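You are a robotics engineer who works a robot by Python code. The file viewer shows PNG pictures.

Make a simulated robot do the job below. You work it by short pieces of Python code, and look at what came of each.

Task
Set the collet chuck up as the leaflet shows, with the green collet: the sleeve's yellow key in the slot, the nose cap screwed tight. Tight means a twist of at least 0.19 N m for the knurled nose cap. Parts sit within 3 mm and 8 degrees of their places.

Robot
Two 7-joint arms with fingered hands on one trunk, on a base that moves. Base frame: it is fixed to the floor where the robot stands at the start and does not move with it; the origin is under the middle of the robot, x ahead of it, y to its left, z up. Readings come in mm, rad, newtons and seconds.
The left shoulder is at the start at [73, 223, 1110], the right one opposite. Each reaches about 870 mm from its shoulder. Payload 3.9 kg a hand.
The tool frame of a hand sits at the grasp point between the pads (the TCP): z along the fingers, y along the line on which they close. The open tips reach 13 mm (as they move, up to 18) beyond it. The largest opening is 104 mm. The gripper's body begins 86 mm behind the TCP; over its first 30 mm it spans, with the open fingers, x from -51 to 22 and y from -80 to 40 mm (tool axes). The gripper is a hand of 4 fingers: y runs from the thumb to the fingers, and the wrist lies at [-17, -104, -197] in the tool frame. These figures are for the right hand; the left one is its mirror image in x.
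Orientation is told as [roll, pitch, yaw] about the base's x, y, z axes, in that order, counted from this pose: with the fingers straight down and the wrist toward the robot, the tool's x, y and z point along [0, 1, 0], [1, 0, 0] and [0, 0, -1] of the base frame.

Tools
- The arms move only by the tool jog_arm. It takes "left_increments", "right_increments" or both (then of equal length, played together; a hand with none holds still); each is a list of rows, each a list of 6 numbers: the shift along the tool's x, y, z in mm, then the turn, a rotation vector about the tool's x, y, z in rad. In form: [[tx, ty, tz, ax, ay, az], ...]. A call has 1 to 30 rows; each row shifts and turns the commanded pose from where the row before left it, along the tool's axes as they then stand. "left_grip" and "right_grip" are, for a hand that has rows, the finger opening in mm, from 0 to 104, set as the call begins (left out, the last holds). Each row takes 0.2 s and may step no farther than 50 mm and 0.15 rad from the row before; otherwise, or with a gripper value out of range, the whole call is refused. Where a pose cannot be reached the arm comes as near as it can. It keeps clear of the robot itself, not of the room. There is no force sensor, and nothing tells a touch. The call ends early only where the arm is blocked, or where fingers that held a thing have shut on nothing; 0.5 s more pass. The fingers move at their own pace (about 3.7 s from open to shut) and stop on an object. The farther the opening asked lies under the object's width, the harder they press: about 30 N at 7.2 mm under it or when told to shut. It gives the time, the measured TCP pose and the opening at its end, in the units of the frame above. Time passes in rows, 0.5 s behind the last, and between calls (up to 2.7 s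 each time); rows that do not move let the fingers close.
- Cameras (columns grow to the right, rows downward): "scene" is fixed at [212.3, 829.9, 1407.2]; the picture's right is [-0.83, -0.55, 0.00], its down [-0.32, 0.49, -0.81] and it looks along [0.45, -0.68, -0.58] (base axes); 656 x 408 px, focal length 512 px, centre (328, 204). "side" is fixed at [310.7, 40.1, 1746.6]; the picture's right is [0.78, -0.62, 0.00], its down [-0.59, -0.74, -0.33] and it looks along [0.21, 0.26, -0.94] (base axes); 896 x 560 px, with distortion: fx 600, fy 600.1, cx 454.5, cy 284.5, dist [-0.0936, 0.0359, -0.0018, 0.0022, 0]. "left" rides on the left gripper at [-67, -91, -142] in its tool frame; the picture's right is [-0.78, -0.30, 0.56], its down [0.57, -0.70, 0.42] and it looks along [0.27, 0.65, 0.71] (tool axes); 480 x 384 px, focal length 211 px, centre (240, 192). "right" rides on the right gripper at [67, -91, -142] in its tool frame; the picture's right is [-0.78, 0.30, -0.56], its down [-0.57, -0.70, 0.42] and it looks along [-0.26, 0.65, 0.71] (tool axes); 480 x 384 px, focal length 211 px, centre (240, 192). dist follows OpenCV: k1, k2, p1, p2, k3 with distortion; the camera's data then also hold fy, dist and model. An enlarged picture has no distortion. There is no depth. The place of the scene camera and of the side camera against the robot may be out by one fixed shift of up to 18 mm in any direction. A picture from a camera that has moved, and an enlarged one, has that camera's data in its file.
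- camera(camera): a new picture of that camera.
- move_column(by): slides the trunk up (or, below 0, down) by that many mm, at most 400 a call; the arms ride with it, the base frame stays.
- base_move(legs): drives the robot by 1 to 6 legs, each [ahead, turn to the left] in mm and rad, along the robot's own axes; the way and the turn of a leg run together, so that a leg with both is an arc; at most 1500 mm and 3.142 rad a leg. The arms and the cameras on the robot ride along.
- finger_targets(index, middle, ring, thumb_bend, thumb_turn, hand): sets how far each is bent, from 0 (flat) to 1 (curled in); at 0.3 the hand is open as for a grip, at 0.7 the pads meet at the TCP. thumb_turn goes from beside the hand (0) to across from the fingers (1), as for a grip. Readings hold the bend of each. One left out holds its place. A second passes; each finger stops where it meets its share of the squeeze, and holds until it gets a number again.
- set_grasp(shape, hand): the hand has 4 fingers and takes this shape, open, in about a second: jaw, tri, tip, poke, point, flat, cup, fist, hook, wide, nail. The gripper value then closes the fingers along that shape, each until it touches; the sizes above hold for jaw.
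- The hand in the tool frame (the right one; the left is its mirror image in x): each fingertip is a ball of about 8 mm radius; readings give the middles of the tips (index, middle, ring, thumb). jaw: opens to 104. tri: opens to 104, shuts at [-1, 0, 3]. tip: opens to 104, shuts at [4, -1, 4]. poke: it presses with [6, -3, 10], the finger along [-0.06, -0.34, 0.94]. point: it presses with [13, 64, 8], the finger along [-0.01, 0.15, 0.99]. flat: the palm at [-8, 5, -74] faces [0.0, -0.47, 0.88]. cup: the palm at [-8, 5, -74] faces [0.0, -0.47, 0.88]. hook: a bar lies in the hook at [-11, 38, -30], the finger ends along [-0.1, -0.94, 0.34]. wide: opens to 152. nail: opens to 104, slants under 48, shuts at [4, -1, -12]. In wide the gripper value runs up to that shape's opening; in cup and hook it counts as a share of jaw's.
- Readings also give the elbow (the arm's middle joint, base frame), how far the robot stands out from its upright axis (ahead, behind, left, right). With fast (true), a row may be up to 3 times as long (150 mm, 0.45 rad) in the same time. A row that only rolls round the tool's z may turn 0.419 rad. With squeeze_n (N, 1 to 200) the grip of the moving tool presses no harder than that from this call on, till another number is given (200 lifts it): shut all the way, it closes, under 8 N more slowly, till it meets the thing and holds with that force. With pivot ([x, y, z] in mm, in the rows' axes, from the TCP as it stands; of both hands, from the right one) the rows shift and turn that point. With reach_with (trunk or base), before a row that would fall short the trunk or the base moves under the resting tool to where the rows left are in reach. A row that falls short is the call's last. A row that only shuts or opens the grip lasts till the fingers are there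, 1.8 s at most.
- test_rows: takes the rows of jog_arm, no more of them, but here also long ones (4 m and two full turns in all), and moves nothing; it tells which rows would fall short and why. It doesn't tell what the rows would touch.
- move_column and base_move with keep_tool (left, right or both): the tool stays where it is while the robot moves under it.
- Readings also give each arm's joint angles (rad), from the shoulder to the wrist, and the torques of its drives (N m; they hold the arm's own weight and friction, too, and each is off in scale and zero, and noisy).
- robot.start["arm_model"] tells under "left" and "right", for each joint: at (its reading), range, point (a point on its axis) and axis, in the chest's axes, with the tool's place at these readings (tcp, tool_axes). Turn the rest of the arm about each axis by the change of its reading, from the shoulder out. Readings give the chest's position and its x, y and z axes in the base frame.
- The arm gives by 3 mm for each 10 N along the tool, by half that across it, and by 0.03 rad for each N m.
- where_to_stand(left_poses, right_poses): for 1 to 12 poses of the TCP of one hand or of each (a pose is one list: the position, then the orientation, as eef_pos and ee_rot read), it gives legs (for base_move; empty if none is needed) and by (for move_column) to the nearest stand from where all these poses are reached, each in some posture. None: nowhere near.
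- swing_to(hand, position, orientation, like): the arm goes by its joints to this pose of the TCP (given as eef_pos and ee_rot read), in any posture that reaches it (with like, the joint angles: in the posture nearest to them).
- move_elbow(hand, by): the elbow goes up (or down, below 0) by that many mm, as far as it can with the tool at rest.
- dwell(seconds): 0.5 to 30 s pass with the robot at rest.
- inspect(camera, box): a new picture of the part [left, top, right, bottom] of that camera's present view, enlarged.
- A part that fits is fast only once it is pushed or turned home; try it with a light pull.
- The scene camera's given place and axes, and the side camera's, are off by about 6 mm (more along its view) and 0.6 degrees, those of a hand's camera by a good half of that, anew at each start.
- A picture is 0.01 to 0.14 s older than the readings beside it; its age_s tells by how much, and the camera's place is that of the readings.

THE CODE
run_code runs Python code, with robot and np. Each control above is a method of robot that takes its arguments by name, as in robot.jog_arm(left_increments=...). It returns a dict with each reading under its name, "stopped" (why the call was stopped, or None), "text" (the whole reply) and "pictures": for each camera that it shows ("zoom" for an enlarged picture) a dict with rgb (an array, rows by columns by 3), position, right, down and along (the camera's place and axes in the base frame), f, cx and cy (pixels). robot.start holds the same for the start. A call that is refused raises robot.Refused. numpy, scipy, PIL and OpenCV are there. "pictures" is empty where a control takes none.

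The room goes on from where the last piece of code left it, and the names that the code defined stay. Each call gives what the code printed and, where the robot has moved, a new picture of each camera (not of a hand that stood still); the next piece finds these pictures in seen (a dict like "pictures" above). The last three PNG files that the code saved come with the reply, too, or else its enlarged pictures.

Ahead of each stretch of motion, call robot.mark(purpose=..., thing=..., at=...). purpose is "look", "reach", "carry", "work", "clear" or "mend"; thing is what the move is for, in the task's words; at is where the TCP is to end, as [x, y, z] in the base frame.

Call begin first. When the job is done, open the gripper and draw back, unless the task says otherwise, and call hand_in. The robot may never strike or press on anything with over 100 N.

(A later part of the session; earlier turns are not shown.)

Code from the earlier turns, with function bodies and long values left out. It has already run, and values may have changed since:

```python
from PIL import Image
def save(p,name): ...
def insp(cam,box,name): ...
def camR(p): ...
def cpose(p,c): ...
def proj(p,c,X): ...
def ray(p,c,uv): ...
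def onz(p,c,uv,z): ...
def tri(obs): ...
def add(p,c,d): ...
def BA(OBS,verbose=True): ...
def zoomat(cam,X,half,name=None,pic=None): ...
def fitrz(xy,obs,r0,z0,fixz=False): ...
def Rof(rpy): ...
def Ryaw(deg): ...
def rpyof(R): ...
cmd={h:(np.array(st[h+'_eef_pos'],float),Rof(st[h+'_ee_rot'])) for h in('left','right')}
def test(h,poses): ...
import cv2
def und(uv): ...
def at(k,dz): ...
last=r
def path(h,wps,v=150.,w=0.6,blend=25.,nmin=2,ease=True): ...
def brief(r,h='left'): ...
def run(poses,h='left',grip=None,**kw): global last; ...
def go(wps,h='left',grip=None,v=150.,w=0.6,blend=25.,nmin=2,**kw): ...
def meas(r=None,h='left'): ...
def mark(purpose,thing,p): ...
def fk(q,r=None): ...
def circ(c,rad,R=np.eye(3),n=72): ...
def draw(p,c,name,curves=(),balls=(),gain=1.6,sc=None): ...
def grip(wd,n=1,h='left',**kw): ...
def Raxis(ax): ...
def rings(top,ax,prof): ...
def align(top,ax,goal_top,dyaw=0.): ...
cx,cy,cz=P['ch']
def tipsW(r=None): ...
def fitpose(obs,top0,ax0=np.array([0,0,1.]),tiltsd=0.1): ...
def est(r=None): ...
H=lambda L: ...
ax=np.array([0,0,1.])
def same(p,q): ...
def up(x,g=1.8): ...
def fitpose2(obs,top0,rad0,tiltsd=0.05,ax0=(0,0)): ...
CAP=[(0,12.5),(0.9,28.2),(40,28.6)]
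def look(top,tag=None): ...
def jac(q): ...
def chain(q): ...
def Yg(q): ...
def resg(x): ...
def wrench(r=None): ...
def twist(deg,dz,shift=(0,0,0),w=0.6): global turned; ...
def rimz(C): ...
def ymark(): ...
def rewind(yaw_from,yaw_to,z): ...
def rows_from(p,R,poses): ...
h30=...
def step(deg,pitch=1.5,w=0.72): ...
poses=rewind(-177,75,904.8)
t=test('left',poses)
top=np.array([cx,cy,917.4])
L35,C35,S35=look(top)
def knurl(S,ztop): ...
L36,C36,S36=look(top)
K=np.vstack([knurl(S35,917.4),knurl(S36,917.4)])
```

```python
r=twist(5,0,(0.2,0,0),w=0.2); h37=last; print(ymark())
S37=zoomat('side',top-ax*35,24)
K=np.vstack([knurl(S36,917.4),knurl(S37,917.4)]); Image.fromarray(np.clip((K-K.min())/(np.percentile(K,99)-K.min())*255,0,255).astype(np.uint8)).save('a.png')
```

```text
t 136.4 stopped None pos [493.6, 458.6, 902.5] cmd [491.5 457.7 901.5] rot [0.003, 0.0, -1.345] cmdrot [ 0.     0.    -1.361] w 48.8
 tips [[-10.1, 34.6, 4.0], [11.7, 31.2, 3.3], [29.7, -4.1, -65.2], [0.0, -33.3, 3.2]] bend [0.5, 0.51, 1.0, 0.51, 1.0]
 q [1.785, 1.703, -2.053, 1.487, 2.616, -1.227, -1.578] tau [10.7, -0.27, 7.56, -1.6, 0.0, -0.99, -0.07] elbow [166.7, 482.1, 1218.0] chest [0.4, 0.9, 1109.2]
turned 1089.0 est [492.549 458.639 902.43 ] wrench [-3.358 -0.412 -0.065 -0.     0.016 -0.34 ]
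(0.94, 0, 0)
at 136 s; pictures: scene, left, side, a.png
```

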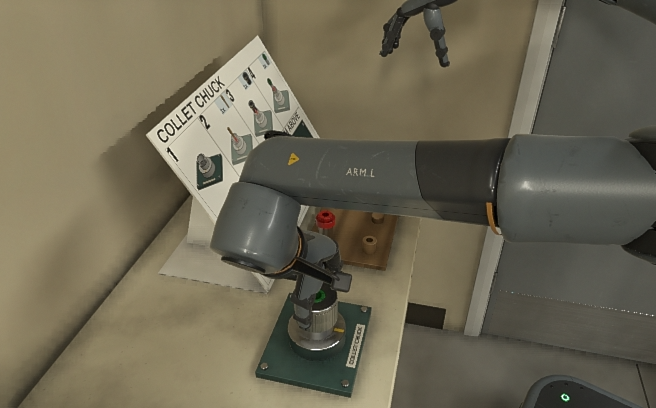

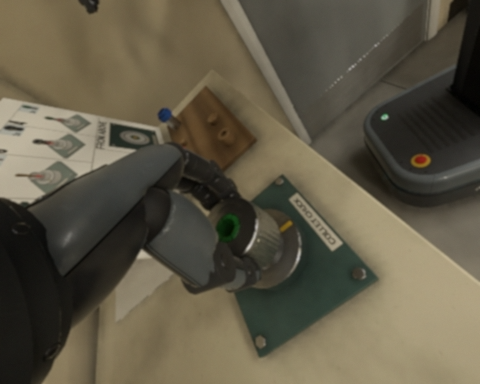

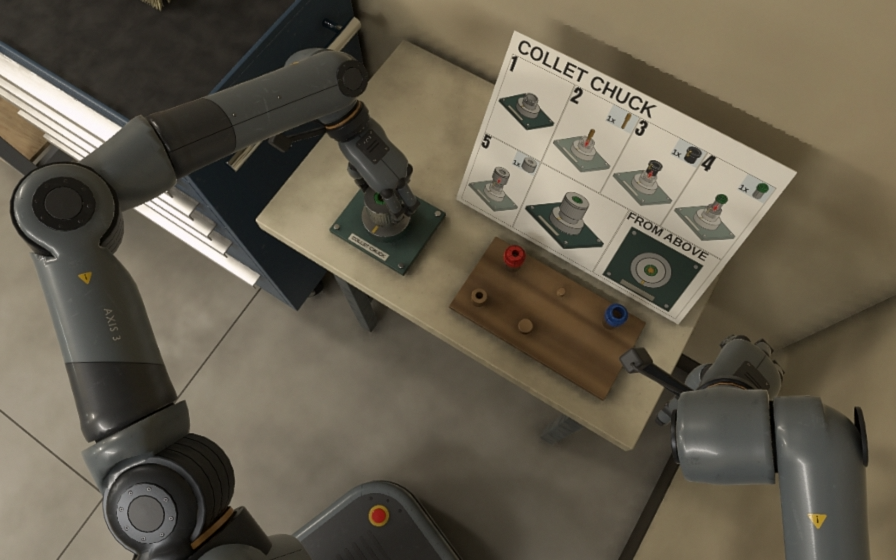

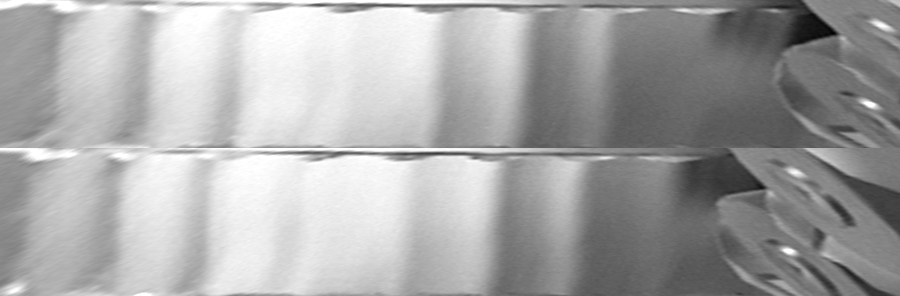

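```python
c0,Rc=cmd['left']; end=c0+[-25,0,140]
mark('clear','nose cap',end)
poses=[(c0,Rc)]*4+path('left',[(c0+[0,0,55],Rc),(end,Rc)],v=120,blend=20)
t=test('left',poses); print(t)
if t.startswith('every'):
    r=run(poses,grip=100); print(wrench()[0])
Cf=zoomat('scene',top-ax*22,32); Sf=zoomat('side',top-ax*35,24); print('capz',rimz(Cf),ymark())
K=np.vstack([knurl(S37,917.4),knurl(Sf,917.4)]); Image.fromarray(np.clip((K-K.min())/(np.percentile(K,99)-K.min())*255,0,255).astype(np.uint8)).save('a.png')
draw(Sf,'S','b.png',rings(top,ax,CAP))
q=insp('side',[440,230,660,400],'c.png')
```

```text
every row is in reach
left fingertips at the last pose, as now bent (base frame): [[465.0, 424.0, 1038.0], [485.0, 431.0, 1038.0], [496.0, 470.0, 1107.0], [460.0, 493.0, 1039.0]]
t 141.5 stopped None pos [468.3, 460.7, 1042.1] cmd [ 466.5  457.7 1041.5] rot [0.004, -0.001, -1.358] cmdrot [ 0.     0.    -1.361] w 94.7
 tips [[-11.6, 55.8, 4.5], [10.9, 57.7, 3.9], [30.3, -7.2, -53.7], [0.3, -59.1, 2.0]] bend [0.32, 0.32, 0.95, 0.34, 0.98]
 q [1.96, 1.868, -1.848, 1.536, 2.498, -1.534, -1.332] tau [9.35, -3.13, 8.84, -1.26, 0.05, 0.18, 0.08] elbow [118.2, 489.2, 1223.5] chest [-0.1, 0.7, 1109.2]
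[ 0.126 -0.632 -2.025  0.005  0.007  0.008]
capz 917.4785071018862 (0.95, 0, 0)
at 142 s; pictures: scene, left, side, a.png, b.png, c.png
```

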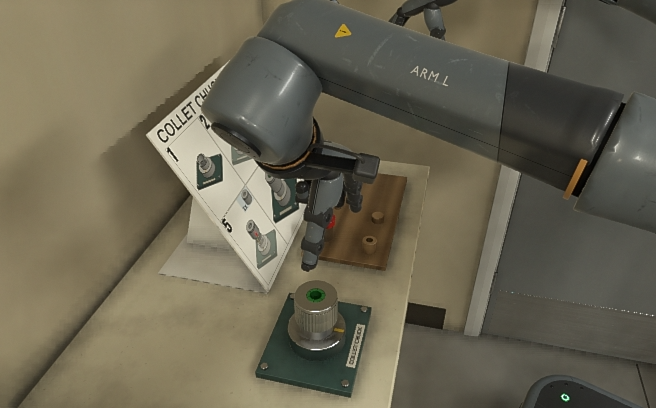

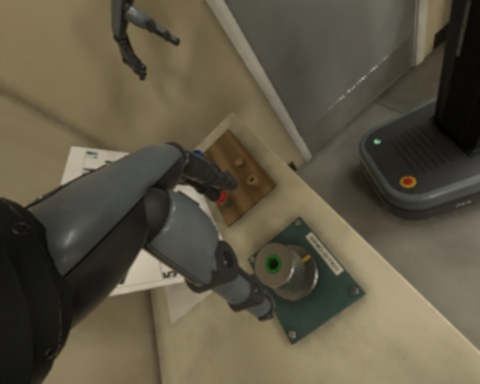

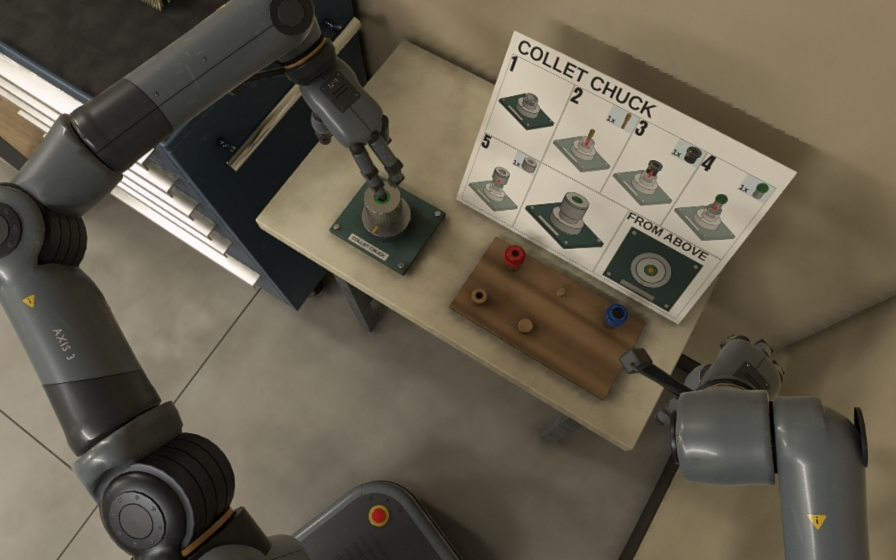

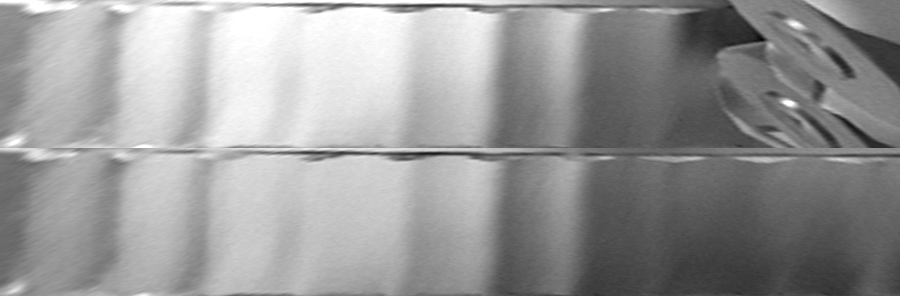

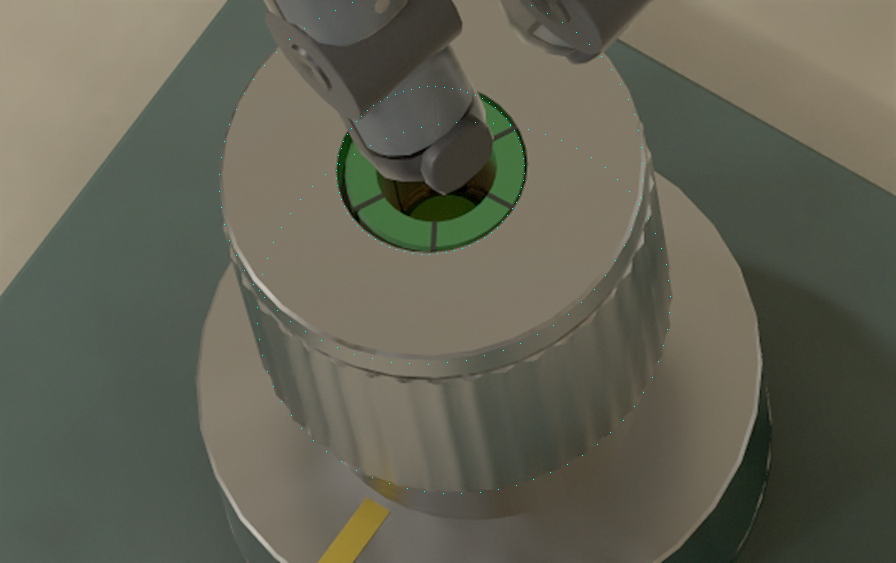

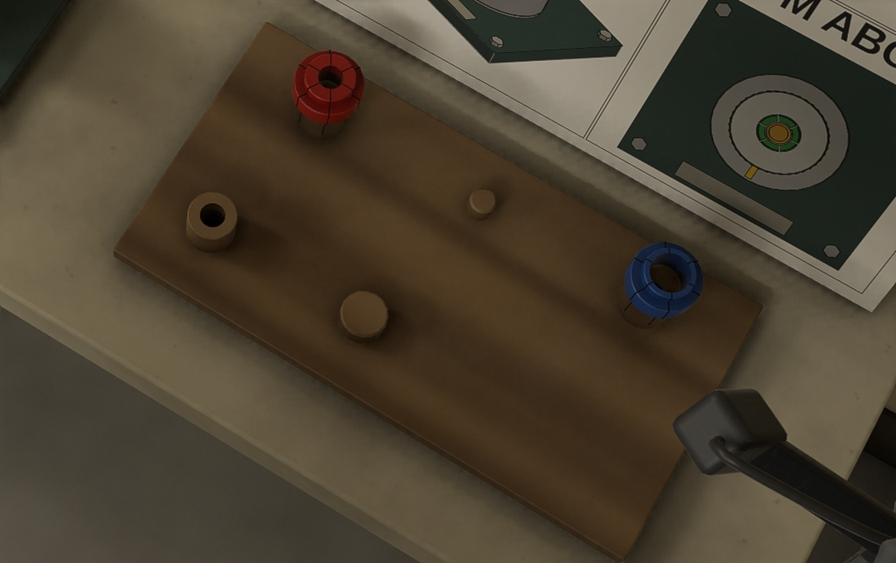

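Request:
hand_in()

```text
Handed in.
```

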